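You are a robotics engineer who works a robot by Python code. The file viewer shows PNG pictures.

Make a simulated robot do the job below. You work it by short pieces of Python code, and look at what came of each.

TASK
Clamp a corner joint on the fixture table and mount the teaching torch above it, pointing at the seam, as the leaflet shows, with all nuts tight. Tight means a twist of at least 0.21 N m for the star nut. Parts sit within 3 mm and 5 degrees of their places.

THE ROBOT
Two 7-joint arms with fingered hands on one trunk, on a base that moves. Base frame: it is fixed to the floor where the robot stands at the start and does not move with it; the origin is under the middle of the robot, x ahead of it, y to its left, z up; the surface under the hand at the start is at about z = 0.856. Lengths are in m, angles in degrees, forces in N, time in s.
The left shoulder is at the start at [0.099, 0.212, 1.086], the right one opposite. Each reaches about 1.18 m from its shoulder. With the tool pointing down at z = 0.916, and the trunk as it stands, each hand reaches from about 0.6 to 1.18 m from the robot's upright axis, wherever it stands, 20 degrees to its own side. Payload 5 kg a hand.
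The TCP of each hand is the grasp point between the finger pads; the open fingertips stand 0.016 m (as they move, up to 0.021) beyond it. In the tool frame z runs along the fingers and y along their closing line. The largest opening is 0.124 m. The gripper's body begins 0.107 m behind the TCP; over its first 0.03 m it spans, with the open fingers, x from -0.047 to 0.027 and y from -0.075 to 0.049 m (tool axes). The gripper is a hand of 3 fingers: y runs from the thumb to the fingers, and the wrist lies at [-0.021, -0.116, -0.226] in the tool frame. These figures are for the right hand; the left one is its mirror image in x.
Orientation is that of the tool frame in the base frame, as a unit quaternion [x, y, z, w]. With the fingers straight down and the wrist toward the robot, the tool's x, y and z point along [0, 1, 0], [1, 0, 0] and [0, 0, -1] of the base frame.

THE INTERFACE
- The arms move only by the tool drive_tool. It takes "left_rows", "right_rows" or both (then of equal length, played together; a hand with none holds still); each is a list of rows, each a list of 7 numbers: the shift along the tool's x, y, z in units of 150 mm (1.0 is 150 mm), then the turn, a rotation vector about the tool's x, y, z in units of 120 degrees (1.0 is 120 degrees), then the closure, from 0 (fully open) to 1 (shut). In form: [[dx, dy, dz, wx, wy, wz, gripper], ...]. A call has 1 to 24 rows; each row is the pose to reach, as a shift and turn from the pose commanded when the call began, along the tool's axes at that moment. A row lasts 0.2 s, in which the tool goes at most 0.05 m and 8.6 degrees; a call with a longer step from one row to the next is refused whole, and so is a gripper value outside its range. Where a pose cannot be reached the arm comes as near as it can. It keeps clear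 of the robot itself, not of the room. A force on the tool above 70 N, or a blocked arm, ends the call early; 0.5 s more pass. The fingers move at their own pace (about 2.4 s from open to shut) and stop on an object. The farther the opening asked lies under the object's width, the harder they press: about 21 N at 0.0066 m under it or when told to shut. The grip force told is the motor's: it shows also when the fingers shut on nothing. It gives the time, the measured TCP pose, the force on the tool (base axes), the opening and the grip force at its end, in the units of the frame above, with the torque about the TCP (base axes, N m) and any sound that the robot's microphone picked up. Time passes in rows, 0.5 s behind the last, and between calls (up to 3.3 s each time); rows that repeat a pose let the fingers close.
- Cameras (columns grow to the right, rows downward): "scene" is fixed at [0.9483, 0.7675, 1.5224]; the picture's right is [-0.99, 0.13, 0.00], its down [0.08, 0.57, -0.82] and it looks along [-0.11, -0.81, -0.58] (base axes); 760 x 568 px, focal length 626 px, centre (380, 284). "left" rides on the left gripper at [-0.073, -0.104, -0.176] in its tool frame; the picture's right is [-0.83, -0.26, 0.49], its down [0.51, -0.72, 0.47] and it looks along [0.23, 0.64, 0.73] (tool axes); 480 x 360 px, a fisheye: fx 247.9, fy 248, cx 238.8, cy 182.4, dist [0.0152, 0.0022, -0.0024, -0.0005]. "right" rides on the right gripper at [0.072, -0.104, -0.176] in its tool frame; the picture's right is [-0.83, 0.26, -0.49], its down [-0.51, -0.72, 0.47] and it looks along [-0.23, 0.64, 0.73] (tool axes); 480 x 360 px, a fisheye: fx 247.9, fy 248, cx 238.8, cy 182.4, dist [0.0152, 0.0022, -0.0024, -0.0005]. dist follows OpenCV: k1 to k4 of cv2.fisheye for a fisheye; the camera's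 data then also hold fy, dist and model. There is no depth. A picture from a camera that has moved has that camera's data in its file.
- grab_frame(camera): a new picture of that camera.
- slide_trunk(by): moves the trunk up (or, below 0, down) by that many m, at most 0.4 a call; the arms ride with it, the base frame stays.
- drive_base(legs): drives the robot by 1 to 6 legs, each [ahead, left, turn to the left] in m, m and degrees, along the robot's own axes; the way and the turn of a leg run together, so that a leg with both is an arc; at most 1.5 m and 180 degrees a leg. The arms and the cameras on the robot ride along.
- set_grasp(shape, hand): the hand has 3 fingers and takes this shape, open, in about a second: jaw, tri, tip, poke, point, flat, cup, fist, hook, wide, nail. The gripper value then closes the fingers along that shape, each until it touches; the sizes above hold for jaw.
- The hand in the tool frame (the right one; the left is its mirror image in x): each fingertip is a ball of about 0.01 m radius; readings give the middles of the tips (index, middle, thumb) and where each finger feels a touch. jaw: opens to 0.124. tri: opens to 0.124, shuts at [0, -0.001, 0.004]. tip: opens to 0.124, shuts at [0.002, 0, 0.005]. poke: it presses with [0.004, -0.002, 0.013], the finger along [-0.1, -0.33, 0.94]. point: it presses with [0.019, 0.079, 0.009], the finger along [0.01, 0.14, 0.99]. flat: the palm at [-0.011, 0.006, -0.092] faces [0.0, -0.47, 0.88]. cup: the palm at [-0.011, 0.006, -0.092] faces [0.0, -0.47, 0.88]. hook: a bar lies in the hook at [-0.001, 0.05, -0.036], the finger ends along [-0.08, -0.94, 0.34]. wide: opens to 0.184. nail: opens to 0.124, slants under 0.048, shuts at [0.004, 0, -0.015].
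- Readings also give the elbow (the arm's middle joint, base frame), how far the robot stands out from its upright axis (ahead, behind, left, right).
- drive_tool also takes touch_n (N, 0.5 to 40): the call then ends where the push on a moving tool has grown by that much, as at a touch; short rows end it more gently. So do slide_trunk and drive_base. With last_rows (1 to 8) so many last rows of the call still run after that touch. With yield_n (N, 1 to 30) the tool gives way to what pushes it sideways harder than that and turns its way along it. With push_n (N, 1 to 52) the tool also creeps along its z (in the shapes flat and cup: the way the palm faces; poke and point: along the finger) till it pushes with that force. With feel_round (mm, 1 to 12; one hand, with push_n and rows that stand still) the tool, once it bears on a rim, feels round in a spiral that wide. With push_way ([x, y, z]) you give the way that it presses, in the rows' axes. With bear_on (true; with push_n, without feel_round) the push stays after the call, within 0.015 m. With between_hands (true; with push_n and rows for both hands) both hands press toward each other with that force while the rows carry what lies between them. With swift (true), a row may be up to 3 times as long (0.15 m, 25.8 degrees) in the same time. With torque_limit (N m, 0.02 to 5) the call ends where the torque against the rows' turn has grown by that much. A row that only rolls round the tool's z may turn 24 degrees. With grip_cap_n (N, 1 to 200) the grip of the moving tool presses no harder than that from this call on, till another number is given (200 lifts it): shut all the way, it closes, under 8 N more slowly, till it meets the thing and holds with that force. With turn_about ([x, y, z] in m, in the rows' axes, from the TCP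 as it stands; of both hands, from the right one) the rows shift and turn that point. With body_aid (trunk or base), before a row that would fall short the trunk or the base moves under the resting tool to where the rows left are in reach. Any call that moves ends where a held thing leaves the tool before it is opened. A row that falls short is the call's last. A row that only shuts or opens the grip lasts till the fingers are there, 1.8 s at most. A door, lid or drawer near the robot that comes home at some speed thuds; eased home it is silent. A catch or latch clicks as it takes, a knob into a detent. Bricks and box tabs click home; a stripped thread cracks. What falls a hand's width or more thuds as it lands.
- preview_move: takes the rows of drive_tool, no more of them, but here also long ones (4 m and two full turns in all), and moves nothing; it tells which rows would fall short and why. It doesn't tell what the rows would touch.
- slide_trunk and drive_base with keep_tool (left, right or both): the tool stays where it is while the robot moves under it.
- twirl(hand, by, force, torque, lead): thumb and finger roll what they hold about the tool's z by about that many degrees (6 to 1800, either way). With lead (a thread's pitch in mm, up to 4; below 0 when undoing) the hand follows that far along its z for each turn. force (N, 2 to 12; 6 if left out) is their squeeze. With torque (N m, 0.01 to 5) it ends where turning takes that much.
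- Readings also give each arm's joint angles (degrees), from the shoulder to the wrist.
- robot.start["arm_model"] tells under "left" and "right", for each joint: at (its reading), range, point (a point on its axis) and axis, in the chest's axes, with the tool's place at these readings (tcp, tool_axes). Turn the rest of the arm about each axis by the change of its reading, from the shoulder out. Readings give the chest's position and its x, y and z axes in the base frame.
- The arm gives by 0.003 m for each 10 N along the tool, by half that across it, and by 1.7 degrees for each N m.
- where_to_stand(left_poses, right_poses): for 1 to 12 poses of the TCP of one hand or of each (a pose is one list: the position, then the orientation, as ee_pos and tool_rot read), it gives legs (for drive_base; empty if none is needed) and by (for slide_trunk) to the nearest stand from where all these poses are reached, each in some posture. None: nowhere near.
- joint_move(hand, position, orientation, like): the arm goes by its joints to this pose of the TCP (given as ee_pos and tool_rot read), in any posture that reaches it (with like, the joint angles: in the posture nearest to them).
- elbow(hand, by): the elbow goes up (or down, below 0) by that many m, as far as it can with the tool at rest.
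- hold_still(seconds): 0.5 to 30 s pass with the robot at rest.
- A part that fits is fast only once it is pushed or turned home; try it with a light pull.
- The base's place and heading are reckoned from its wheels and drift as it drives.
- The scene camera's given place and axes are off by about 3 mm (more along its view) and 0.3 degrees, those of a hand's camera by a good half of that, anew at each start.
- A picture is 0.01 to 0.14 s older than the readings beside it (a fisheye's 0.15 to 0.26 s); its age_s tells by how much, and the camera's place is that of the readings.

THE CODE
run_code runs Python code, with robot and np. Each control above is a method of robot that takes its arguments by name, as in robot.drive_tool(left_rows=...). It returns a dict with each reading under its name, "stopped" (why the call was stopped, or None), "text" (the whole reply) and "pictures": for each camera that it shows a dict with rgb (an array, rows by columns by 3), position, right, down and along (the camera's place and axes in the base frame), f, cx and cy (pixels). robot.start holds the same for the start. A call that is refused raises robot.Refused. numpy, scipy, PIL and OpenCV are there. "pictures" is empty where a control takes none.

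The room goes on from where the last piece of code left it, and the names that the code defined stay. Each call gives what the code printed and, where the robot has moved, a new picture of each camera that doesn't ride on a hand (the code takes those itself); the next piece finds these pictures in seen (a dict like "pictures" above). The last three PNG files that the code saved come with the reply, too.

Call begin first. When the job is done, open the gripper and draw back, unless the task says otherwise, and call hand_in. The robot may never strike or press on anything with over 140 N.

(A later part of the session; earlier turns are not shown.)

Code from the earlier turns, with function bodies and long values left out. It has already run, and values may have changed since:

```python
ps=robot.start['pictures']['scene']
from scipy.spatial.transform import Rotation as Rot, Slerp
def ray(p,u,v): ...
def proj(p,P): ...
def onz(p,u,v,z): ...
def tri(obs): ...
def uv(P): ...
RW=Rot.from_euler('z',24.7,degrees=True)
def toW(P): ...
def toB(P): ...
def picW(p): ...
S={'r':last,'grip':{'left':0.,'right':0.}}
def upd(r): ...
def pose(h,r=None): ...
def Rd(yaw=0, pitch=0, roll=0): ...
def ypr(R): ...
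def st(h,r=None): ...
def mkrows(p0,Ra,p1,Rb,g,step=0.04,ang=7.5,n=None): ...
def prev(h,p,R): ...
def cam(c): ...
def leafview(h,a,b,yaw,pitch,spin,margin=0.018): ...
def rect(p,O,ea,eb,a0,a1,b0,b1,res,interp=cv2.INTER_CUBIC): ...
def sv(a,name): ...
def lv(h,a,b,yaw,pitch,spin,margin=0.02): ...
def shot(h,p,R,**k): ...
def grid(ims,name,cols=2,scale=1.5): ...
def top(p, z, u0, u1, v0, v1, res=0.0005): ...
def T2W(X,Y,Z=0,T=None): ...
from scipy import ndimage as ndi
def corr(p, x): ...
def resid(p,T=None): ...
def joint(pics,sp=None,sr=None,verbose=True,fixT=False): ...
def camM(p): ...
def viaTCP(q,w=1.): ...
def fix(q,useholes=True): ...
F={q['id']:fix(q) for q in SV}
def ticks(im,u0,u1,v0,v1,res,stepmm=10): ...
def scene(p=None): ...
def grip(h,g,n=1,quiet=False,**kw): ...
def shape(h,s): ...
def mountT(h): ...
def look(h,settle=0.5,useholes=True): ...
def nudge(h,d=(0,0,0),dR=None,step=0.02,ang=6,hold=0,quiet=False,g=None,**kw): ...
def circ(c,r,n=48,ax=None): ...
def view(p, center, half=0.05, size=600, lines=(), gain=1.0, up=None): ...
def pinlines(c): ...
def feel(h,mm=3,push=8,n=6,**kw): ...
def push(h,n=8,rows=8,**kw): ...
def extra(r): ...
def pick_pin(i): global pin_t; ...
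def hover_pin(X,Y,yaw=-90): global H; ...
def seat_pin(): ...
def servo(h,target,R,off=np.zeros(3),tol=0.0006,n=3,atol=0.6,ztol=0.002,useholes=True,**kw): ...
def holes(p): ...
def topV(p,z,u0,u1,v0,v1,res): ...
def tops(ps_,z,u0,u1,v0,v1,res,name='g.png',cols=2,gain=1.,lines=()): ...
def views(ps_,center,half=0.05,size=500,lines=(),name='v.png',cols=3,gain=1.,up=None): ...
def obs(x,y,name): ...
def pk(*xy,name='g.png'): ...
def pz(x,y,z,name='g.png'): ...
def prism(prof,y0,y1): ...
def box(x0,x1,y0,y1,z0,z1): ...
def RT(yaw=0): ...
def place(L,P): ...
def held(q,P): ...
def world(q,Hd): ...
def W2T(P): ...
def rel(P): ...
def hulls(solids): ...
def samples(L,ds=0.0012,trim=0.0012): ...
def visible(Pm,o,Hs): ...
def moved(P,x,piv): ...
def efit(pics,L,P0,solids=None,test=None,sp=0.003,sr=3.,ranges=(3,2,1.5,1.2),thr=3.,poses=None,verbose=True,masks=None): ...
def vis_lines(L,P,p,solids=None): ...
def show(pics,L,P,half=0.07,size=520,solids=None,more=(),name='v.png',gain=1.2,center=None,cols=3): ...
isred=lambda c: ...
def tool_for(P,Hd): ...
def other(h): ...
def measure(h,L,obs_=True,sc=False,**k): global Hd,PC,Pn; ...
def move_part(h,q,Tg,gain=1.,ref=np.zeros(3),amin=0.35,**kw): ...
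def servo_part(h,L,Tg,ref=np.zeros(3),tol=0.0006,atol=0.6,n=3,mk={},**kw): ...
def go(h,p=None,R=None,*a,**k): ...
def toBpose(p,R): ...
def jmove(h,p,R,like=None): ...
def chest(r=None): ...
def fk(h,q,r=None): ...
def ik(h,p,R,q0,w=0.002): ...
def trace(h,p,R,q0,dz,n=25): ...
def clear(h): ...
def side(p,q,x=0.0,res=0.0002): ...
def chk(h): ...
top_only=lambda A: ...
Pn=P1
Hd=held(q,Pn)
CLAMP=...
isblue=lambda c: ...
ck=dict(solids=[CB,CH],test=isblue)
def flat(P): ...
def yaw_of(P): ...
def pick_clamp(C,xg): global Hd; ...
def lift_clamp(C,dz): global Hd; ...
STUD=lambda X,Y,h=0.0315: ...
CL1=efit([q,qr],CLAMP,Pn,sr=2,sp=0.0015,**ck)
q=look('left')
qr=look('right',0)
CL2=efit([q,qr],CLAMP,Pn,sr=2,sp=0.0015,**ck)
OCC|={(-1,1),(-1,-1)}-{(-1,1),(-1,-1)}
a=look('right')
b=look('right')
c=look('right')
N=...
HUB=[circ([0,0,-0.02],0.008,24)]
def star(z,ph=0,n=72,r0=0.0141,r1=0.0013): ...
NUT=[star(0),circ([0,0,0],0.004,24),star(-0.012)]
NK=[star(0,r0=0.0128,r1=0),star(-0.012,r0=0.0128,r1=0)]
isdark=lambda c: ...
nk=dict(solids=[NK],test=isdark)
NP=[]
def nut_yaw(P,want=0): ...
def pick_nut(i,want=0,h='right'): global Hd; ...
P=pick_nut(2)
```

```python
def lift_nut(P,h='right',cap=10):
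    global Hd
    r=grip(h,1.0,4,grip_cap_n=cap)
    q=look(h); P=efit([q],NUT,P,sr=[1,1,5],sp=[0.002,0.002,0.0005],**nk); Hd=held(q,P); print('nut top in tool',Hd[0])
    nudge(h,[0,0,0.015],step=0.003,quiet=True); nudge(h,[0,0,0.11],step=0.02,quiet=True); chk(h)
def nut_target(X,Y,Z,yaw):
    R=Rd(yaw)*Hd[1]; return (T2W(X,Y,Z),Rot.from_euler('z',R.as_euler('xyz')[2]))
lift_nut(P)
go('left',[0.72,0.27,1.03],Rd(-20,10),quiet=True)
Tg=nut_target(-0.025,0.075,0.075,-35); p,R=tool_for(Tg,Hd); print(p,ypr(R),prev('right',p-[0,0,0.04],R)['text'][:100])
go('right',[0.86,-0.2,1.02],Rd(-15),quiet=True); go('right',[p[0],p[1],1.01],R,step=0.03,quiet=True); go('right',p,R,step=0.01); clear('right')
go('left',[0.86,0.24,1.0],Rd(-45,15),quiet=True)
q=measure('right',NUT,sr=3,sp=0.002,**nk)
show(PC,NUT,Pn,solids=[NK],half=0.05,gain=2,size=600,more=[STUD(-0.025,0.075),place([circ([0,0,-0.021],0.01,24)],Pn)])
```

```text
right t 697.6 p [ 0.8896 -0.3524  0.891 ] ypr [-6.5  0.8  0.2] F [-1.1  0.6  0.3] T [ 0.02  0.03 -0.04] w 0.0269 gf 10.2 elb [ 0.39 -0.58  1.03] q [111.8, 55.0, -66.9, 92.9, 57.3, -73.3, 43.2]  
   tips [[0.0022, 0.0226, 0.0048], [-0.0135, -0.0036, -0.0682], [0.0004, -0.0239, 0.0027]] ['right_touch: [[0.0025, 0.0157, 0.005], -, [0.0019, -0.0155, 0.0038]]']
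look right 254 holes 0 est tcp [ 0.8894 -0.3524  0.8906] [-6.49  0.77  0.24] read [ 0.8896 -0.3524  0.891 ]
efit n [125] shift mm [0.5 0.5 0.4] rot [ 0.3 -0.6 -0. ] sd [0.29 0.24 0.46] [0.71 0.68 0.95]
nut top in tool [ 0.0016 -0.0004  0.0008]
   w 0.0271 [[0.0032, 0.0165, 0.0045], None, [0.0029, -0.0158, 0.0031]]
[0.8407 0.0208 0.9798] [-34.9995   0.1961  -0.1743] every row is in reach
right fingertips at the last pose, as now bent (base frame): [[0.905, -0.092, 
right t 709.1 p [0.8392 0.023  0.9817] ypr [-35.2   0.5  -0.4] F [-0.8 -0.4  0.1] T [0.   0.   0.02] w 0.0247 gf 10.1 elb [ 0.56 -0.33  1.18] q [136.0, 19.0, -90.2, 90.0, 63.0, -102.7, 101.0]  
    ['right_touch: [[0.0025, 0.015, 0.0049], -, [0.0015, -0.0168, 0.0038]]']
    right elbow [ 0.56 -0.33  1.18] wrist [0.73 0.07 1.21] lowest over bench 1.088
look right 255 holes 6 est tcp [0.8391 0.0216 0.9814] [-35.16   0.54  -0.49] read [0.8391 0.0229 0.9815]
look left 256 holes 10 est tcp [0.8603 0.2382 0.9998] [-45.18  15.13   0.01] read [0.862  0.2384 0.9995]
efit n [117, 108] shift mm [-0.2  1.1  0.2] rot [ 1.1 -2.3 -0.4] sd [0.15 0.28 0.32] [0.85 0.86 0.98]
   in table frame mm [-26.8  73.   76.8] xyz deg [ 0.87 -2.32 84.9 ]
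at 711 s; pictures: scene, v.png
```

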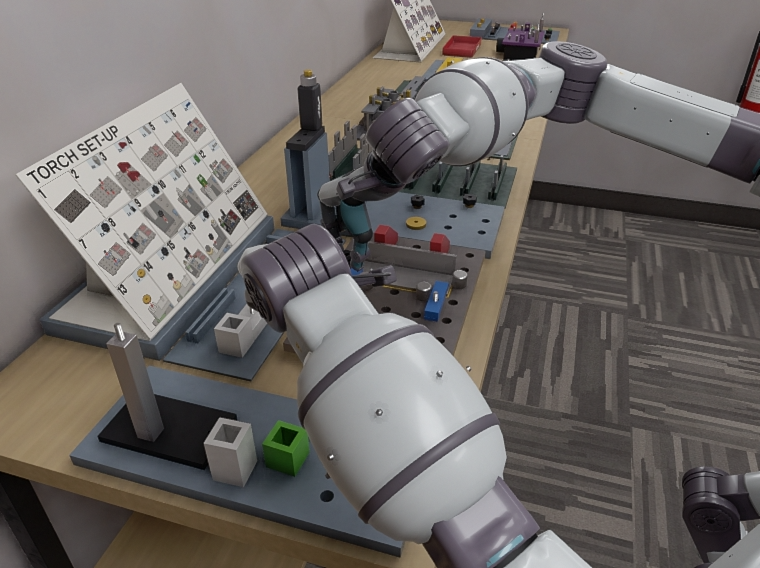

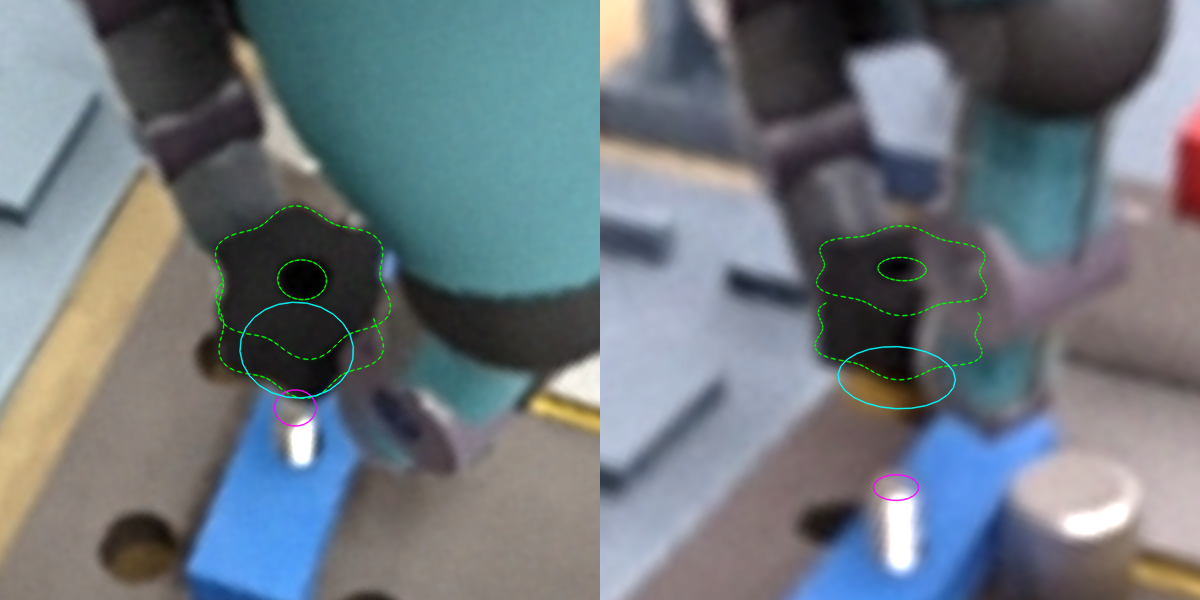

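```python
mkn=dict(sr=[0.5,0.5,3],sp=0.0015,**nk)
def reset_tilt(q,pitch=0.8,roll=0.2):
    # the nut was upright at this pitch and roll of the tool
    global Hd
    R=Rd(0,pitch,roll); Rn=R*Hd[1]; Hd=(Hd[0],R.inv()*Rot.from_euler('z',Rn.as_euler('xyz')[2]))
def nut_servo(h,X,Y,Z,yaw,n=4,tol=0.0005,Rt=None,tgt=None,**k):
    global Hd
    Rt=Rd(yaw,0.8,0.2) if Rt is None else Rt; tgt=T2W(X,Y,Z) if tgt is None else tgt
    for i in range(n+1):
        reset_tilt(None); q=measure(h,NUT,**{**mkn,**k}); reset_tilt(None)
        P=world(q,Hd); bot=P[0]+P[1].apply([0,0,-0.021]); e=tgt-[0,0,0.021]-bot; dR=Rt*q['eR'].inv(); a=np.degrees(dR.magnitude())
        print('   bottom err',(e*1e3).round(1),round(a,2))
        if (np.linalg.norm(e[:2])<tol and abs(e[2])<0.002 and a<1.0) or i==n: return q,e
        if a<0.8: dR=Rot.identity()
        e=np.where(abs(e)<0.003,0.7*e,e)
        nudge(h,bot+e+dR.apply(q['ep']-bot)-q['ep'],dR=dR,quiet=True,step=0.006,touch_n=2.5)
q,e=nut_servo('right',-0.025,0.075,0.056,-35)
r=nudge('right',[e[0]*0.5,e[1]*0.5,-0.009],step=0.0008,touch_n=2.5)
q=measure('right',NUT,**mkn)
show(PC,NUT,Pn,solids=[NK],half=0.04,gain=2,size=600,more=[STUD(-0.025,0.075),place([circ([0,0,-0.021],0.01,24)],Pn)])
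```

```text
look right 257 holes 6 est tcp [0.839  0.0215 0.9815] [-35.15   0.53  -0.5 ] read [0.8392 0.023  0.9815]
look left 258 holes 10 est tcp [0.8602 0.2382 0.9999] [-45.18  15.15   0.01] read [0.8621 0.2386 0.9995]
efit n [123, 124] shift mm [0.1 0.1 0.2] rot [-0.  -0.2 -1.3] sd [0.13 0.26 0.29] [0.44 0.42 0.88]
   in table frame mm [-26.9  73.   77. ] xyz deg [-0.48  0.37 83.61]
   bottom err [  2.3  -1.7 -21. ] 0.77
look right 259 holes 6 est tcp [0.8415 0.0214 0.9599] [-35.15   0.47  -0.53] read [0.8421 0.0211 0.9606]
look left 260 holes 10 est tcp [0.8602 0.2381 0.9999] [-45.18  15.16   0.  ] read [0.8621 0.2385 0.9994]
efit n [121, 111] shift mm [ 0.2 -0.1 -0.2] rot [-0.  -0.2  0.1] sd [0.14 0.29 0.35] [0.45 0.43 0.9 ]
   in table frame mm [-26.6  75.6  55.2] xyz deg [-0.47  0.48 83.67]
   bottom err [-0.3 -1.4  0.8] 0.82
look right 261 holes 6 est tcp [0.8408 0.0214 0.9599] [-34.67   0.74   0.57] read [0.8402 0.0217 0.9611]
look left 262 holes 10 est tcp [0.8602 0.2381 0.9999] [-45.19  15.15   0.01] read [0.862  0.2385 0.9995]
efit n [119, 119] shift mm [-0.1  0.2  0.4] rot [-0.   0.1 -0. ] sd [0.15 0.28 0.34] [0.43 0.42 0.89]
   in table frame mm [-26.8  74.8  55.7] xyz deg [ 0.31 -0.08 84.14]
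   bottom err [ 0.1 -1.9  0.3] 0.5
look right 263 holes 6 est tcp [0.8406 0.0192 0.9597] [-34.67   0.68   0.55] read [0.8411 0.0195 0.9604]
look left 264 holes 10 est tcp [0.8602 0.2383 0.9998] [-45.16  15.15  -0.02] read [0.8621 0.2385 0.9995]
efit n [122, 114] shift mm [-0.1  0.2  0.3] rot [-0.2 -0.1  0.8] sd [0.14 0.27 0.34] [0.44 0.43 0.88]
   in table frame mm [-24.8  74.5  55.7] xyz deg [ 0.21 -0.21 84.96]
   bottom err [0.5 0.  0.3] 0.5
look right 265 holes 6 est tcp [0.8406 0.0191 0.9605] [-34.67   0.65   0.52] read [0.8415 0.0202 0.9606]
look left 266 holes 10 est tcp [0.8602 0.2382 0.9998] [-45.17  15.15  -0.01] read [0.8621 0.2386 0.9994]
efit n [121, 118] shift mm [ 0.  -0.2 -0.3] rot [-0.1 -0.1  0.1] sd [0.15 0.28 0.34] [0.45 0.43 0.9 ]
   in table frame mm [-24.6  74.6  56.3] xyz deg [ 0.3  -0.1  85.07]
   bottom err [ 0.4  0.3 -0.3] 0.48
right t 719.8 p [0.8413 0.0191 0.9526] ypr [-34.7   0.7   0.7] F [0.2 0.1 0.4] T [-0.01 -0.    0.02] w 0.0255 gf 4.7 elb [ 0.56 -0.34  1.16] q [133.3, 20.1, -90.7, 91.7, 60.4, -100.8, 102.4]  
    ['right_touch: [[0.003, 0.0159, 0.005], -, [0.0027, -0.0156, 0.0035]]']
look right 267 holes 6 est tcp [0.8402 0.019  0.9515] [-34.69   0.64   0.55] read [0.8413 0.0192 0.9526]
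look left 268 holes 10 est tcp [0.8603 0.2383 0.9999] [-45.18  15.14  -0.  ] read [0.8621 0.2386 0.9994]
efit n [118, 121] shift mm [0.2 0.3 0.1] rot [ 0.2 -0.3 -1.7] sd [0.16 0.31 0.37] [0.45 0.43 0.94]
   in table frame mm [-24.7  74.3  47.4] xyz deg [ 0.57 -0.34 83.37]
at 720 s; pictures: scene, v.png
```

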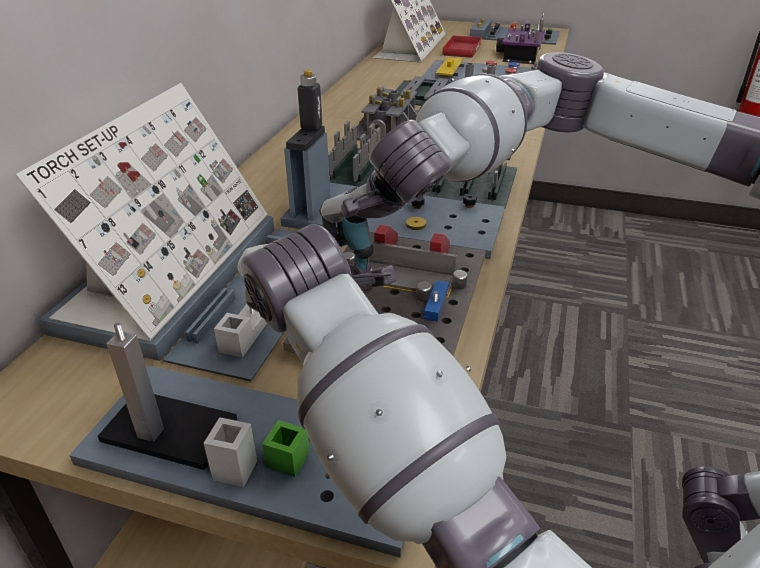

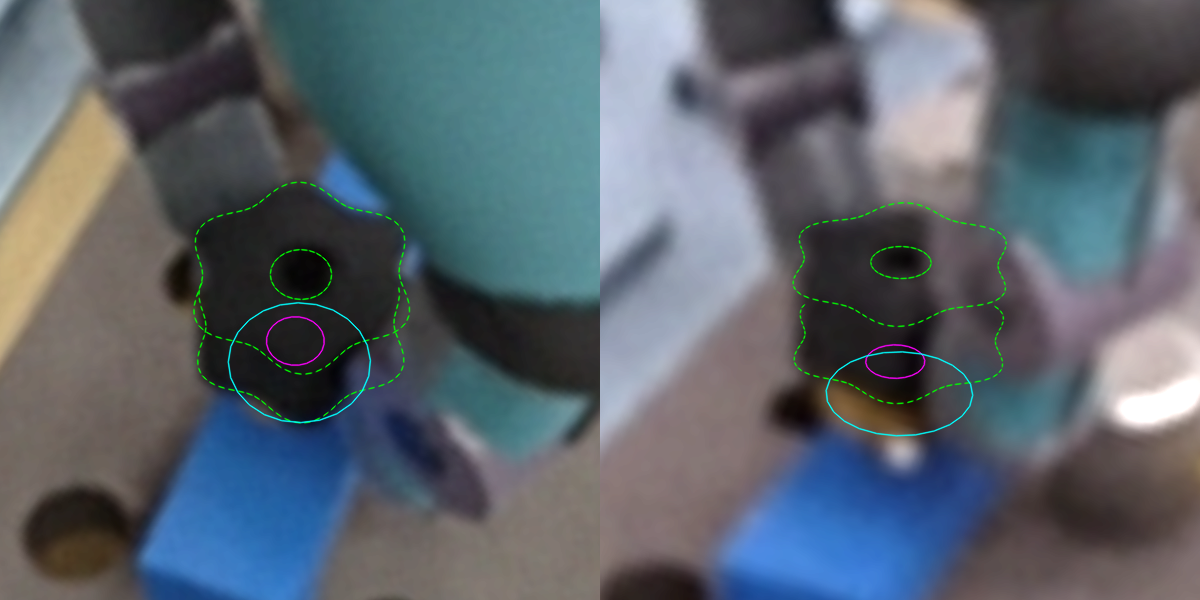

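```python
r=nudge('right',[0,0,-0.007],step=0.0008,touch_n=2.5)
r=upd(robot.hold_still(seconds=1)); st('right'); print(extra(r))
q=measure('right',NUT,**mkn)
show(PC,NUT,Pn,solids=[NK],half=0.04,gain=2,size=600,more=[STUD(-0.025,0.075),place([circ([0,0,-0.021],0.01,24)],Pn)])
```

```text
right t 722.7 p [0.8401 0.0186 0.9479] ypr [-34.7   0.5   0.7] F [ 0.6 -0.5 -0.5] T [ 0.    0.01 -0.03] w 0.0261 gf 6.0 elb [ 0.56 -0.34  1.16] q [132.9, 20.1, -90.7, 91.7, 60.1, -100.6, 102.4] STOP: stopped in row 9 (right hand): the force on the tool changed by as much as was asked; the commanded pose now lies on the row's line, as far along as the tool got
    ['right_touch: [[0.0034, 0.0148, 0.0049], -, [0.0032, -0.0162, 0.0039]]']
right t 723.7 p [0.8402 0.0187 0.9481] ypr [-34.7   0.7   0.7] F [-0.  -1.7 -0.4] T [-0.01 -0.03 -0.06] w 0.0258 gf 4.8 elb [ 0.56 -0.34  1.16] q [132.9, 20.1, -90.7, 91.7, 60.0, -100.6, 102.5]  
['right_touch: [[0.0037, 0.0146, 0.0048], -, [0.0037, -0.0156, 0.0041]]']
look right 269 holes 5 est tcp [0.8407 0.0183 0.9468] [-34.69   0.71   0.54] read [0.8402 0.0187 0.9481]
look left 270 holes 10 est tcp [0.8602 0.2381 0.9998] [-45.19  15.16   0.  ] read [0.862  0.2384 0.9994]
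efit n [123, 117] shift mm [0.5 1.2 0.6] rot [-0.1 -0.   1.1] sd [0.16 0.3  0.37] [0.44 0.44 0.9 ]
   in table frame mm [-25.2  75.3  43.4] xyz deg [ 0.47 -0.45 84.45]
at 724 s; pictures: scene, v.png
```

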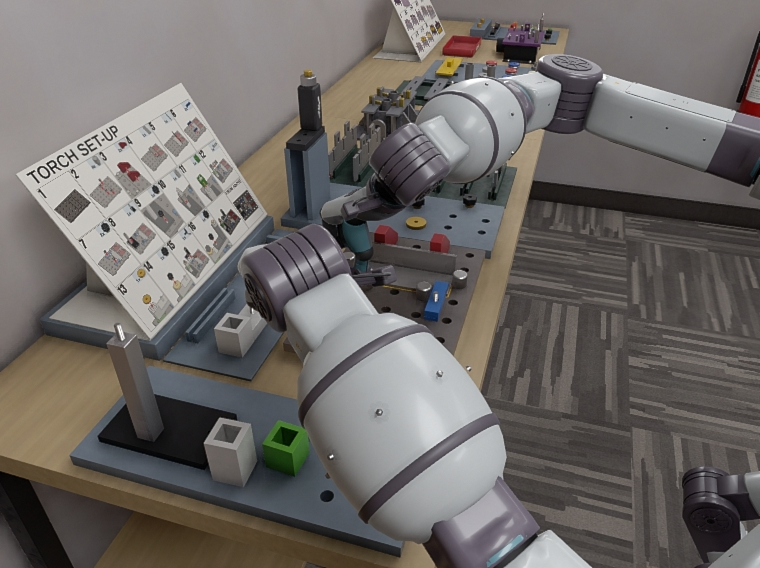

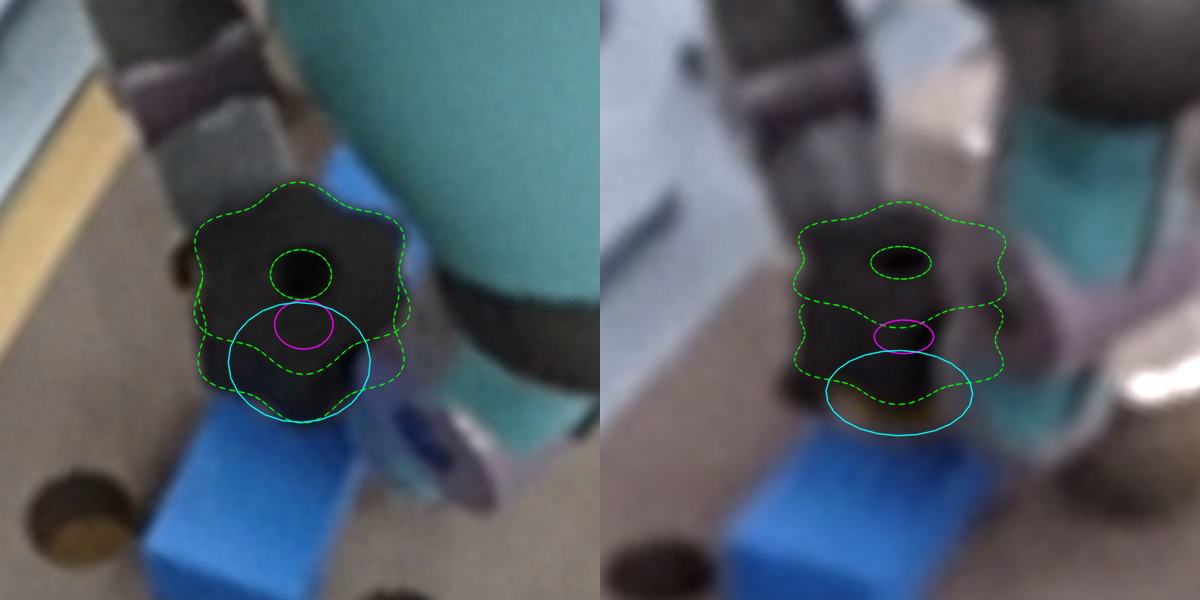

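```python
def twirl(h,by,**k):
    r=upd(robot.twirl(hand=h,by=by,**k)); st(h); print('   ',extra(r),r[h+'_fingertips']); S['grip'][h]=float(np.clip(1-r[h+'_grip_width']/0.124,0,1)); return r
def nut_at(pics,c,z0=None,verbose=True,**k):
    best=None
    for y in(0,20,40):
        P=efit(pics,NUT,(np.array(c),Rot.from_euler('z',y,degrees=True)),sr=[0.3,0.3,15],sp=[0.0007,0.0007,0.003],verbose=False,**nk,**k)
        A=P[0]+P[1].apply(star(0,r0=0.0141-0.0007)); B=P[0]+P[1].apply(star(0,r0=0.0141+0.0007)); sc=0
        for p in pics[:1]:
            g=np.asarray(p['rgb']).astype(np.float32).mean(2); f=lambda X:ndi.map_coordinates(g,proj(p,X).T[::-1],order=1)
            sc+=np.sum(np.clip(abs(f(B)-f(A)),0,15))
        if best is None or sc>best[0]: best=(sc,P)
    if verbose: rel(best[1])
    return best[1]
r=twirl('right',360,lead=1.25,torque=0.3)
q=look('right'); ql=look('left',0); Pn=nut_at([q,ql],T2W(-0.025,0.075,0.0425))
show([q,ql],NUT,Pn,solids=[NK],half=0.04,gain=2,size=600)
```

```text
right t 744.7 p [0.8401 0.0182 0.9469] ypr [-34.6   0.7   0.8] F [ 0.3 -0.1 -0.6] T [ 0.01 -0.03  0.03] w 0.0249 gf 0.0 elb [ 0.56 -0.34  1.16] q [132.8, 20.1, -90.7, 91.8, 60.0, -100.6, 102.5]  
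    ['fingers rolled: 361.0', 'strokes: 10'] [[0.0091, 0.0249, 0.0053], [-0.0131, -0.0042, -0.059], [-0.0088, -0.0262, 0.0039]]
look right 271 holes 5 est tcp [0.8406 0.0185 0.9459] [-34.66   0.68   0.59] read [0.8401 0.0182 0.9469]
look left 272 holes 10 est tcp [0.8602 0.2382 0.9999] [-45.19  15.17   0.01] read [0.862  0.2385 0.9995]
   in table frame mm [-25.5  75.2  41.8] xyz deg [ 0.02  0.   79.81]
at 745 s; pictures: scene, v.png
```

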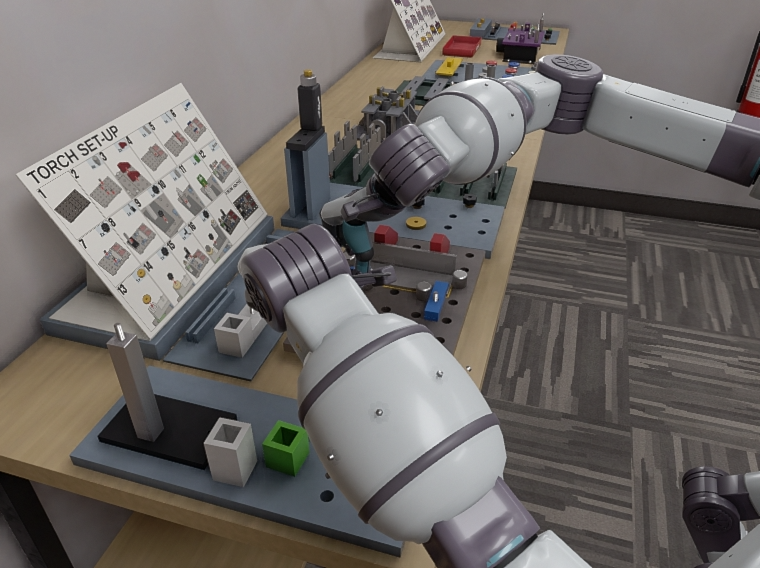

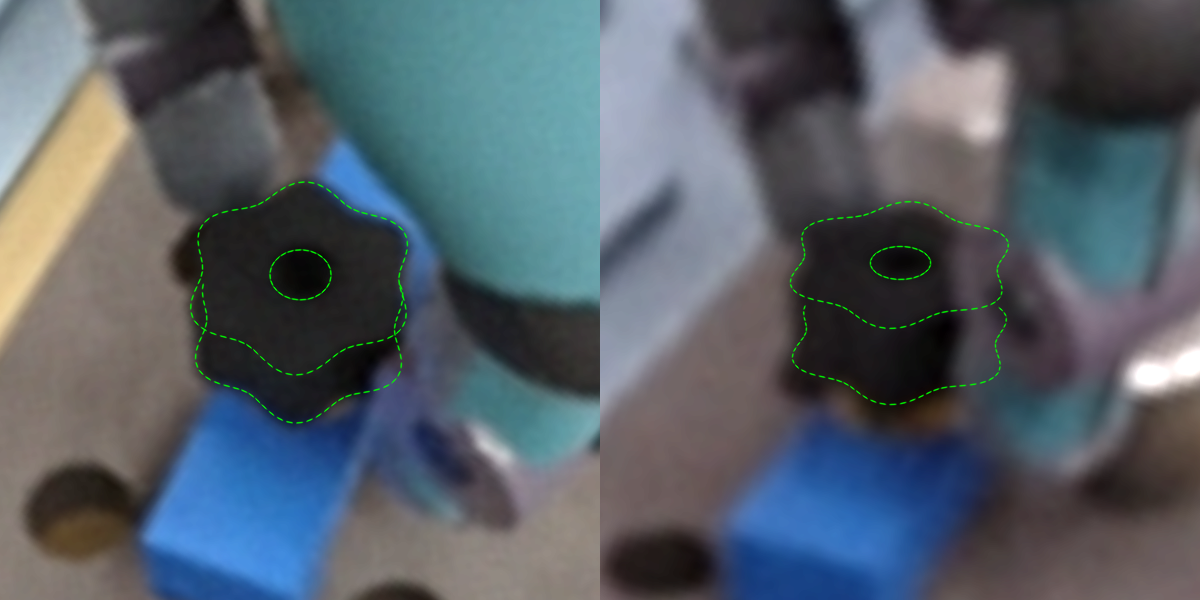

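```python
r=twirl('right',1000,lead=1.25,torque=0.32)
q=look('right'); ql=look('left',0); Pn=nut_at([q,ql],T2W(-0.025,0.075,0.0395))
show([q,ql],NUT,Pn,solids=[NK],half=0.04,gain=2,size=600)
```

```text
right t 806.2 p [0.8404 0.0257 0.9466] ypr [-113.4   -0.5   -0.1] F [ 0.3 -1.7  0.5] T [ 0.01  0.   -0.02] w 0.0361 gf 0.2 elb [ 0.56 -0.17  1.23] q [143.1, -0.5, -115.4, 55.9, 108.2, -115.2, 161.5]  
    ['fingers rolled: 724.0', 'strokes: 14'] [[0.0016, 0.0273, 0.0054], [-0.0113, -0.0033, -0.0628], [-0.0007, -0.0285, 0.003]]
look right 273 holes 9 est tcp [0.8385 0.0254 0.9455] [-113.37   -0.22    0.03] read [0.8404 0.0257 0.9466]
look left 274 holes 11 est tcp [0.8601 0.238  0.9999] [-45.22  15.16   0.04] read [0.862  0.2385 0.9995]
   in table frame mm [-25.   74.8  39.3] xyz deg [ -0.05  -0.18 133.78]
at 807 s; pictures: scene, v.png
```

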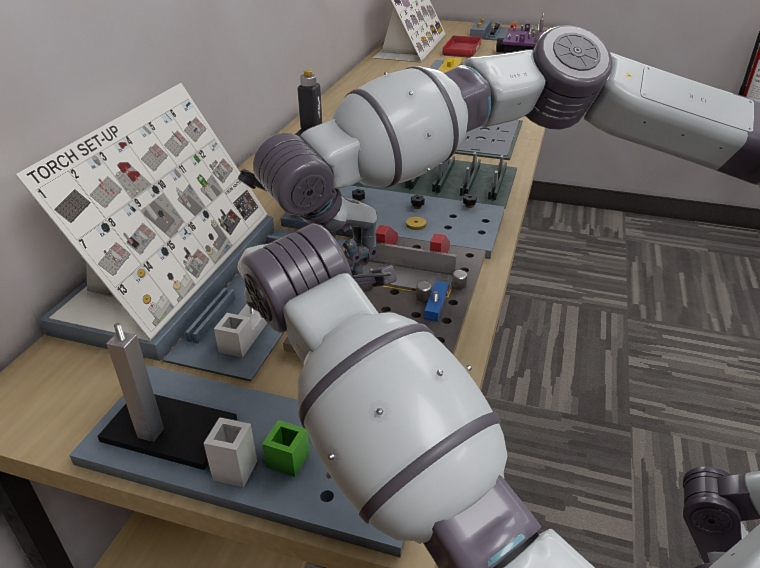

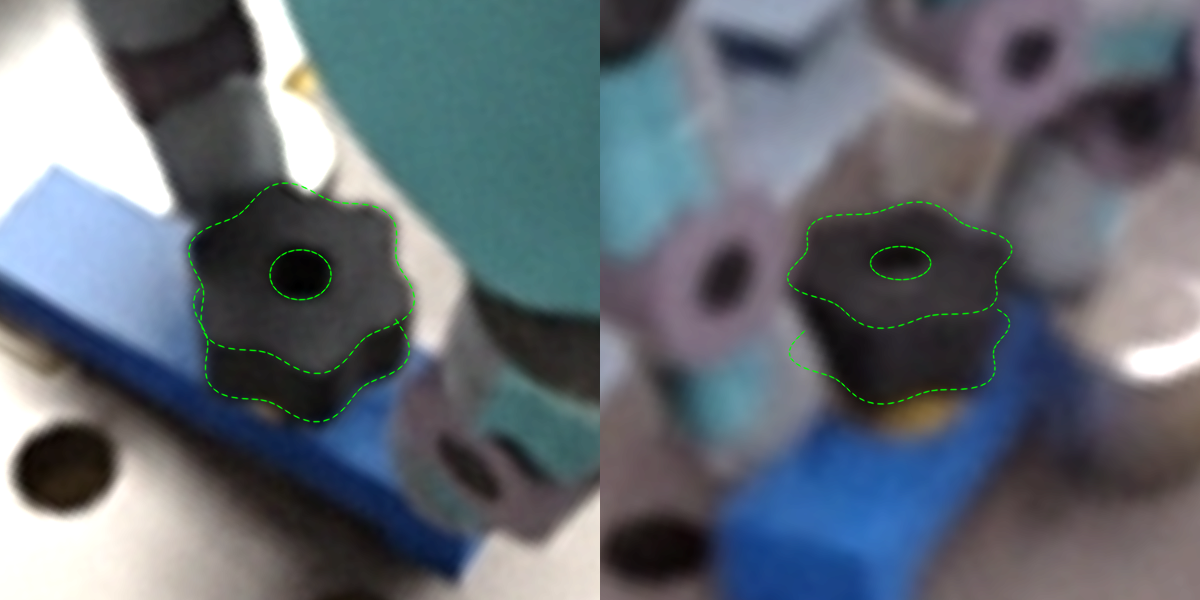

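```python
print(r['text']); print({k:v for k,v in r.items() if not k.startswith(('left','right')) and k not in('text','pictures')})
```

```text
clock: 806.2
left_ee_pos: [1.0004, 0.116, 0.9995]
left_tool_rot: [0.976, 0.173, 0.024, 0.131]
left_wrist_force: [-0.2, 0.4, -0.1]
left_mean force: [-0.2, -0.13, -0.1]
left_ft_torque: [-0.04, -0.02, 0.01]
left_grip_width: 0.0
left_grasp_force: 0.1
left_shape: fist
left_fingertips: [[-0.0091, -0.0057, -0.0688], [0.0141, -0.0087, -0.07], [-0.027, 0.0199, -0.0233]]
left_joint angles: [106.9, 53.3, -52.6, 93.6, 89.1, -61.2, -11.1]
left_elbow: [0.7213, 0.6214, 1.0256]
right_ee_pos: [0.8919, -0.0683, 0.9466]
right_tool_rot: [0.913, -0.407, 0.001, -0.004]
right_wrist_force: [-0.4, -1.7, 0.5]
right_mean force: [-1.01, 1.68, -0.08]
right_ft_torque: [0.01, 0.0, -0.02]
right_grip_width: 0.0361
right_grasp_force: 0.2
right_shape: tip
right_fingertips: [[0.0016, 0.0273, 0.0054], [-0.0113, -0.0033, -0.0628], [-0.0007, -0.0285, 0.003]]
right_joint angles: [143.1, -0.5, -115.4, 55.9, 108.2, -115.2, 161.5]
right_elbow: [0.5524, -0.132, 1.2273]
trunk travel left (down, up): [-0.286, 0.277]
robot x, y, heading: [0.1176, 0.2596, -24.6]
stands out: [0.971, 0.295, 0.672, 0.288]
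chest position: [0.1929, 0.2258, 1.1133]
chest axes: [[0.7398, -0.3411, -0.58], [0.4188, 0.9081, 0.0], [0.5267, -0.2429, 0.8146]]
fingers rolled: 724.0
strokes: 14
{'stopped': None, 'clock': 806.2, 'trunk travel left (down, up)': [-0.286, 0.277], 'robot x, y, heading': [0.1176, 0.2596, -24.6], 'stands out': [0.971, 0.295, 0.672, 0.288], 'chest position': [0.1929, 0.2258, 1.1133], 'chest axes': [[0.7398, -0.3411, -0.58], [0.4188, 0.9081, 0.0], [0.5267, -0.2429, 0.8146]], 'fingers rolled': 724.0, 'strokes': 14}
at 807 s; pictures: none, as the robot has not moved
```

```python
def torque(h,n=5):
    T=[];Fm=[]
    for i in range(n):
        r=upd(robot.hold_still(seconds=0.5)); T.append(RW.apply(r[h+'_ft_torque'])); Fm.append(RW.apply(r[h+'_wrist_force']))
    return np.mean(T,0),np.mean(Fm,0)
def regrip_nut(h,P,want,up=0.03):
    y=nut_yaw(P,want); Rg=Rd(y,0.8,0.2); sx=1 if h=='right' else -1
    g=P[0]-Rg.apply([0.0015*sx,-0.0005,0.001]); print('yaw',y)
    grip(h,0.66,2,quiet=True); p,_=pose(h)
    if p[2]<g[2]+up-0.003: nudge(h,[0,0,g[2]+up-p[2]],step=0.008,quiet=True)
    go(h,g+[0,0,up],Rg,quiet=True,step=0.02)
    k=dict(sr=[0.2,0.2,4],sp=[0.002,0.002,0.0003],verbose=False,**nk)
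    for i,dz in enumerate((0.012,0,0)):
        q=look(h); P=efit([q],NUT,P,**k); g=P[0]-Rg.apply([0.0015*sx,-0.0005,0.001]); e=g+[0,0,dz]-q['ep']
        if i==2 and np.abs(e).max()<0.0012: break
        nudge(h,e*(0.8 if i==2 else 1),step=0.003,touch_n=3,quiet=True)
    return P
go('left',[0.84,0.30,1.02],Rd(-35,15),quiet=True)
Pn=regrip_nut('right',Pn,-40)
T0,F0=torque('right'); print('open',T0,F0)
grip('right',1.0,4,grip_cap_n=200)
T1,F1=torque('right'); print('shut',T1,F1)
q=look('right',0); Pa=efit([q],NUT,Pn,sr=[0.2,0.2,4],sp=[0.002,0.002,0.0003],**nk); rel(Pa)
show([q],NUT,Pa,solids=[NK],half=0.04,gain=2,size=600)
```

```text
yaw -45.79391505012018
look right 275 holes 4 est tcp [0.8401 0.0214 0.9745] [-45.69   0.88  -0.07] read [0.8404 0.0209 0.9751]
look right 276 holes 4 est tcp [0.8414 0.0211 0.9571] [-45.9    0.93  -0.11] read [0.8429 0.0219 0.9572]
look right 277 holes 3 est tcp [0.8401 0.0217 0.9435] [-45.79   0.89  -0.03] read [0.8402 0.022  0.9446]
open [ 0.0081  0.0015 -0.004 ] [-0.4688  0.4448 -0.06  ]
right t 822.5 p [0.8403 0.0217 0.9442] ypr [-45.7   0.9  -0. ] F [ 0.2 -0.2  0.2] T [-0.01  0.    0.03] w 0.0287 gf 21.0 elb [ 0.54 -0.29  1.27] q [148.0, 13.5, -112.2, 87.5, 78.6, -91.8, 116.5]  
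   tips [[0.0019, 0.0232, 0.0043], [-0.0117, -0.0043, -0.0699], [0.0, -0.0207, 0.003]] ['right_touch: [[0.0004, 0.0157, 0.0038], -, [0.0012, -0.0131, 0.0024]]']
shut [ 0.0068 -0.0101  0.048 ] [-0.1185  0.2097 -0.32  ]
look right 278 holes 3 est tcp [0.8403 0.0214 0.9428] [-45.78   0.89  -0.02] read [0.8403 0.0218 0.9442]
efit n [120] shift mm [0.4 0.1 0. ] rot [ 0.  -0.   0.7] sd [0.13 0.24 0.29] [0.2  0.2  1.08]
   in table frame mm [-25.4  75.6  39.6] xyz deg [ -0.03  -0.28 133.79]
at 825 s; pictures: scene, v.png
```

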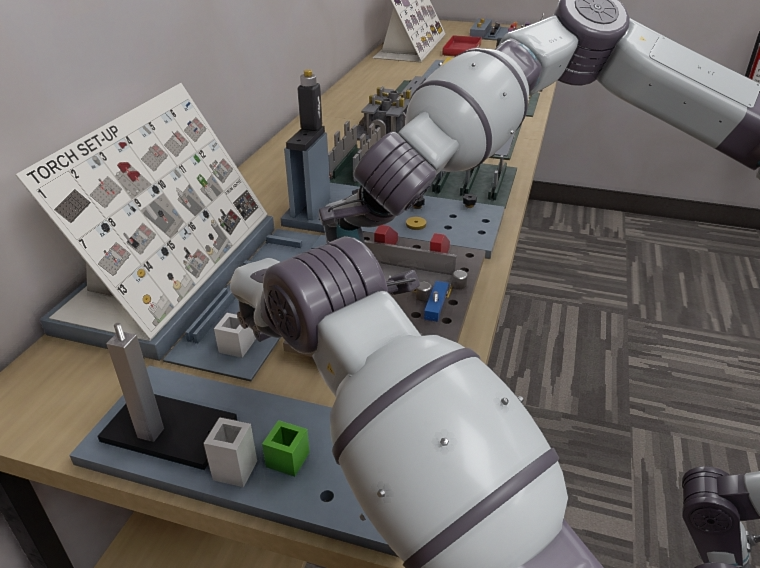

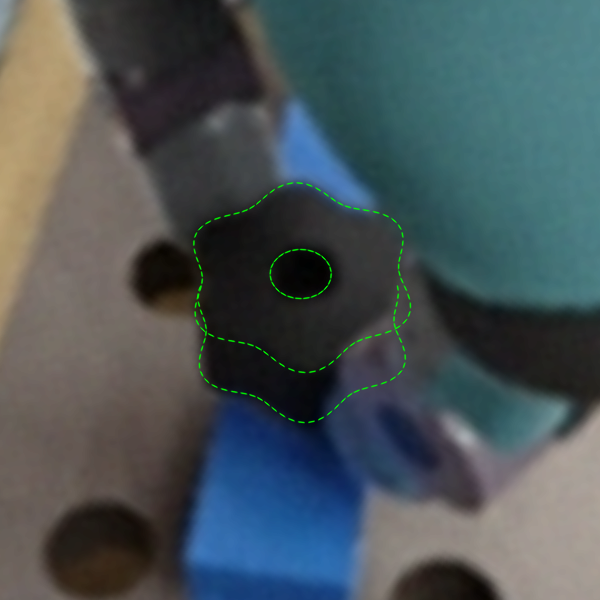

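```python
def twist(h,P,goal=0.33,step=3,nmax=14,Tz0=0.):
    log=[]
    for i in range(nmax):
        rows=[[0,0,0,0,0,step/120*(k+1)/2,1.0] for k in range(2)]
        r=upd(robot.drive_tool(**{h+'_rows':rows},torque_limit=0.25))
        T,Fm=torque(h,3); q=fix(cam(h)); t,Rm=mountT(h)
        P=efit([q],NUT,P,sr=[0.2,0.2,4],sp=[0.001,0.001,0.0003],verbose=False,**nk)
        print('tool yaw %.1f nut yaw %.1f Tz %.3f'%(ypr(pose(h)[1])[0],np.degrees(P[1].as_euler('xyz')[2]),T[2]-Tz0),'F',Fm.round(1),'gf',S['r'][h+'_grasp_force'],'w',S['r'][h+'_grip_width'],r['stopped'] or '')
        log.append(T[2]-Tz0)
        if T[2]-Tz0>goal: break
    return P,q
Pb,q=twist('right',Pa,nmax=8)
show([q],NUT,Pb,solids=[NK],half=0.04,gain=2,size=600)
```

```text
tool yaw -48.7 nut yaw 43.5 Tz 0.150 F [ 1.3  3.3 -0.2] gf 21.4 w 0.0271 
tool yaw -51.3 nut yaw 43.7 Tz 0.240 F [3.5 2.9 0.7] gf 21.3 w 0.0268 
tool yaw -54.4 nut yaw 42.4 Tz 0.350 F [3.1 2.2 0.4] gf 20.9 w 0.0263
at 832 s; pictures: scene, v.png
```

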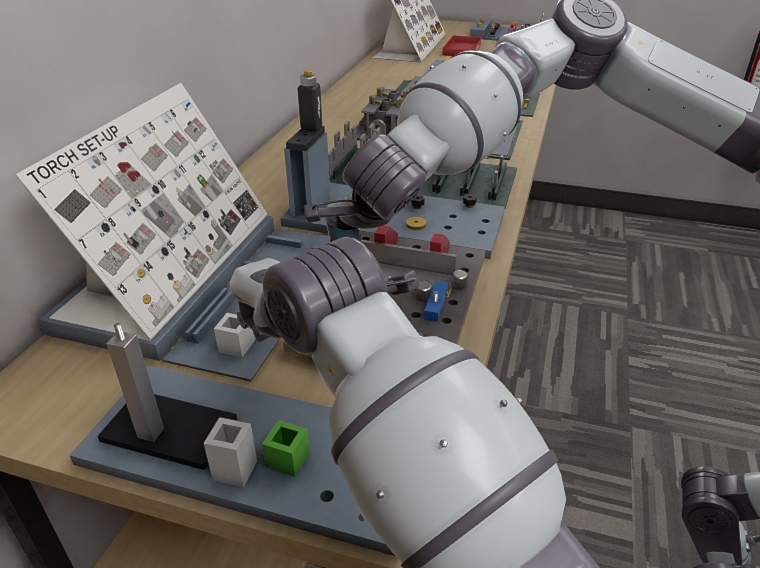

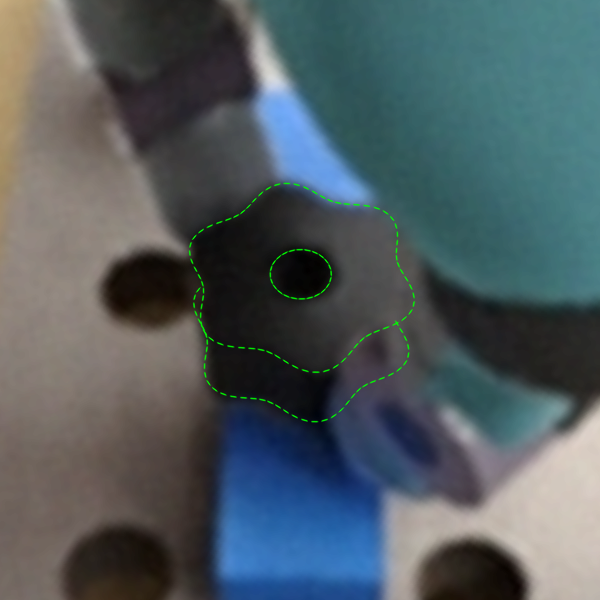

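```python
def release(h,g=0.66,up=0.07):
    grip(h,g,3,quiet=True,grip_cap_n=21); nudge(h,[0,0,up],step=0.01,touch_n=5,quiet=True)
release('right'); NUT1=Pb
q=look('right'); ql=look('left',0); CL1=efit([q,ql],CLAMP,CL1,sr=[0.5,0.5,3],sp=0.001,**ck); rel(CL1)
go('right',[0.82,-0.12,1.03],Rd(-10),quiet=True)
P=pick_nut(3,want=15)
lift_nut(P)
Tg=nut_target(-0.025,-0.075,0.075,45); p,R=tool_for(Tg,Hd); print(p,ypr(R),prev('right',p-[0,0,0.04],R)['text'][:100])
go('right',[0.72,-0.15,1.02],Rd(35),quiet=True); go('right',[p[0],p[1],1.01],R,step=0.03,quiet=True); go('right',p,R,step=0.01); clear('right')
go('left',[0.76,0.24,1.0],Rd(-50,15),quiet=True)
q,e=nut_servo('right',-0.025,-0.075,0.056,45)
show(PC,NUT,Pn,solids=[NK],half=0.04,gain=2,size=600,more=[STUD(-0.025,-0.075),place([circ([0,0,-0.021],0.01,24)],Pn)])
```

```text
look right 282 holes 4 est tcp [0.84   0.0202 1.0139] [-54.92   0.91   0.34] read [0.8412 0.021  1.015 ]
look left 283 holes 11 est tcp [0.8358 0.3012 1.0188] [-34.77  15.    -0.05] read [0.8357 0.303  1.0175]
efit n [229, 225] shift mm [ 0.3 -0.5 -0.3] rot [-0.4 -0.2 -0.4] sd [0.07 0.15 0.22] [0.22 0.38 0.12]
   in table frame mm [-25.2  74.7  17.5] xyz deg [ 2.   -0.11  1.28]
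yaw 27.750599142956887
    right elbow [ 0.33 -0.63  1.15] wrist [ 0.73 -0.45  1.17] lowest over bench 1.067
look right 284 holes 5 est tcp [ 0.8238 -0.3711  0.9461] [27.79  0.86  0.04] read [ 0.825  -0.3702  0.9461]
look right 285 holes 3 est tcp [ 0.8247 -0.371   0.909 ] [27.82  0.83  0.06] read [ 0.8255 -0.3723  0.9092]
look right 286 holes 3 est tcp [ 0.8245 -0.3719  0.8924] [27.79  0.85  0.01] read [ 0.8252 -0.372   0.892 ]
err [-0.0005 -0.     -0.0009]
nut top in tool [ 0.0012 -0.0015  0.0028]
right t 851.4 p [ 0.8251 -0.3722  0.8919] ypr [27.8  0.8 -0. ] F [-1.   0.4  0.5] T [-0.   -0.02 -0.01] w 0.0268 gf 10.0 elb [ 0.33 -0.63  1.13] q [137.0, 65.3, -102.3, 95.3, 93.2, -49.7, 2.0]  
   tips [[0.0014, 0.0202, 0.005], [-0.0128, -0.0037, -0.0684], [0.0001, -0.025, 0.0026]] ['right_touch: [[0.0023, 0.0142, 0.0052], -, [-0.0014, -0.016, 0.0029]]']
look right 287 holes 3 est tcp [ 0.8245 -0.3719  0.8923] [27.78  0.83  0.02] read [ 0.8251 -0.3722  0.8919]
efit n [111] shift mm [-0.   0.5  0.5] rot [ 0.  -1.   1.8] sd [0.36 0.1  0.46] [0.71 0.78 1.07]
nut top in tool [ 0.0017 -0.0013  0.0022]
   w 0.0265 [[0.0031, 0.0144, 0.0046], None, [-0.0002, -0.0163, 0.0036]]
[0.6934 0.0209 0.9811] [45.0015 -0.13    0.4527] every row is in reach
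right fingertips at the last pose, as now bent (base frame): [[0.777, -0.003, 
right t 860.2 p [0.6908 0.0206 0.9816] ypr [45.2  0.2  0.7] F [ 0.3 -0.3  0.1] T [-0.02 -0.02  0.  ] w 0.0264 gf 10.0 elb [ 0.47 -0.49  1.21] q [142.7, 40.2, -97.3, 115.1, 83.6, -55.8, 35.4]  
    ['right_touch: [[0.0032, 0.0142, 0.0048], -, [-0.0002, -0.0162, 0.0029]]']
    right elbow [ 0.47 -0.49  1.21] wrist [ 0.63 -0.08  1.21] lowest over bench 1.114
look right 288 holes 5 est tcp [0.691  0.022  0.9813] [44.97  0.29  0.82] read [0.6906 0.0209 0.9817]
look left 289 holes 10 est tcp [0.7589 0.2402 1.0032] [-50.29  14.81  -0.1 ] read [0.7594 0.2407 1.0029]
efit n [112, 124] shift mm [-0.1  0.3 -0.2] rot [-0.  -0.2  0. ] sd [0.14 0.1  0.15] [0.4  0.43 0.95]
   in table frame mm [-26.3 -77.5  75. ] xyz deg [  0.22   0.6  107.4 ]
   bottom err [  2.8  -1.3 -19. ] 0.8
look right 290 holes 5 est tcp [0.6925 0.0206 0.9618] [45.04  0.44  0.04] read [0.6938 0.0201 0.9621]
look left 291 holes 9 est tcp [0.7589 0.2401 1.003 ] [-50.26  14.82  -0.08] read [0.7594 0.2407 1.0029]
efit n [114, 126] shift mm [-0.3 -0.1  0.2] rot [ 0.1 -0.2  0.8] sd [0.15 0.11 0.18] [0.43 0.44 1.07]
   in table frame mm [-24.9 -76.2  55.6] xyz deg [ -0.23   0.04 108.23]
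   bottom err [1.2 0.2 0.4] 0.4
look right 292 holes 6 est tcp [0.6937 0.0199 0.9629] [44.99  0.46  0.1 ] read [0.6947 0.019  0.9631]
look left 293 holes 11 est tcp [0.7589 0.2401 1.0031] [-50.27  14.82  -0.08] read [0.7595 0.2406 1.0029]
efit n [117, 118] shift mm [-0.1  0.1 -0.4] rot [ 0.1 -0.3 -2.2] sd [0.15 0.11 0.17] [0.41 0.45 1.03]
   in table frame mm [-24.3 -75.2  56.4] xyz deg [ -0.23  -0.02 105.93]
   bottom err [ 0.2  0.8 -0.4] 0.35
look right 294 holes 5 est tcp [0.6945 0.0211 0.9624] [45.    0.47  0.16] read [0.6952 0.021  0.964 ]
look left 295 holes 10 est tcp [0.7589 0.2401 1.0031] [-50.26  14.83  -0.07] read [0.7595 0.2406 1.0029]
efit n [121, 129] shift mm [-0.2 -0.   0.3] rot [-0.  -0.3 -0.4] sd [0.15 0.11 0.17] [0.42 0.44 1.  ]
   in table frame mm [-25.5 -74.5  56.2] xyz deg [ -0.3   -0.02 105.52]
   bottom err [-0.4 -0.4 -0.2] 0.33
look right 296 holes 5 est tcp [0.6933 0.0208 0.9626] [45.02  0.48  0.07] read [0.6945 0.0211 0.9629]
look left 297 holes 11 est tcp [0.7589 0.2401 1.0031] [-50.26  14.83  -0.09] read [0.7594 0.2407 1.0028]
efit n [121, 124] shift mm [ 0.3  0.  -0.3] rot [ 0.1 -0.3  0. ] sd [0.15 0.1  0.18] [0.41 0.44 0.95]
   in table frame mm [-25.2 -75.5  55.9] xyz deg [ -0.26  -0.09 105.58]
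   bottom err [ 0.5 -0.1  0.1] 0.34
at 867 s; pictures: scene, v.png
```

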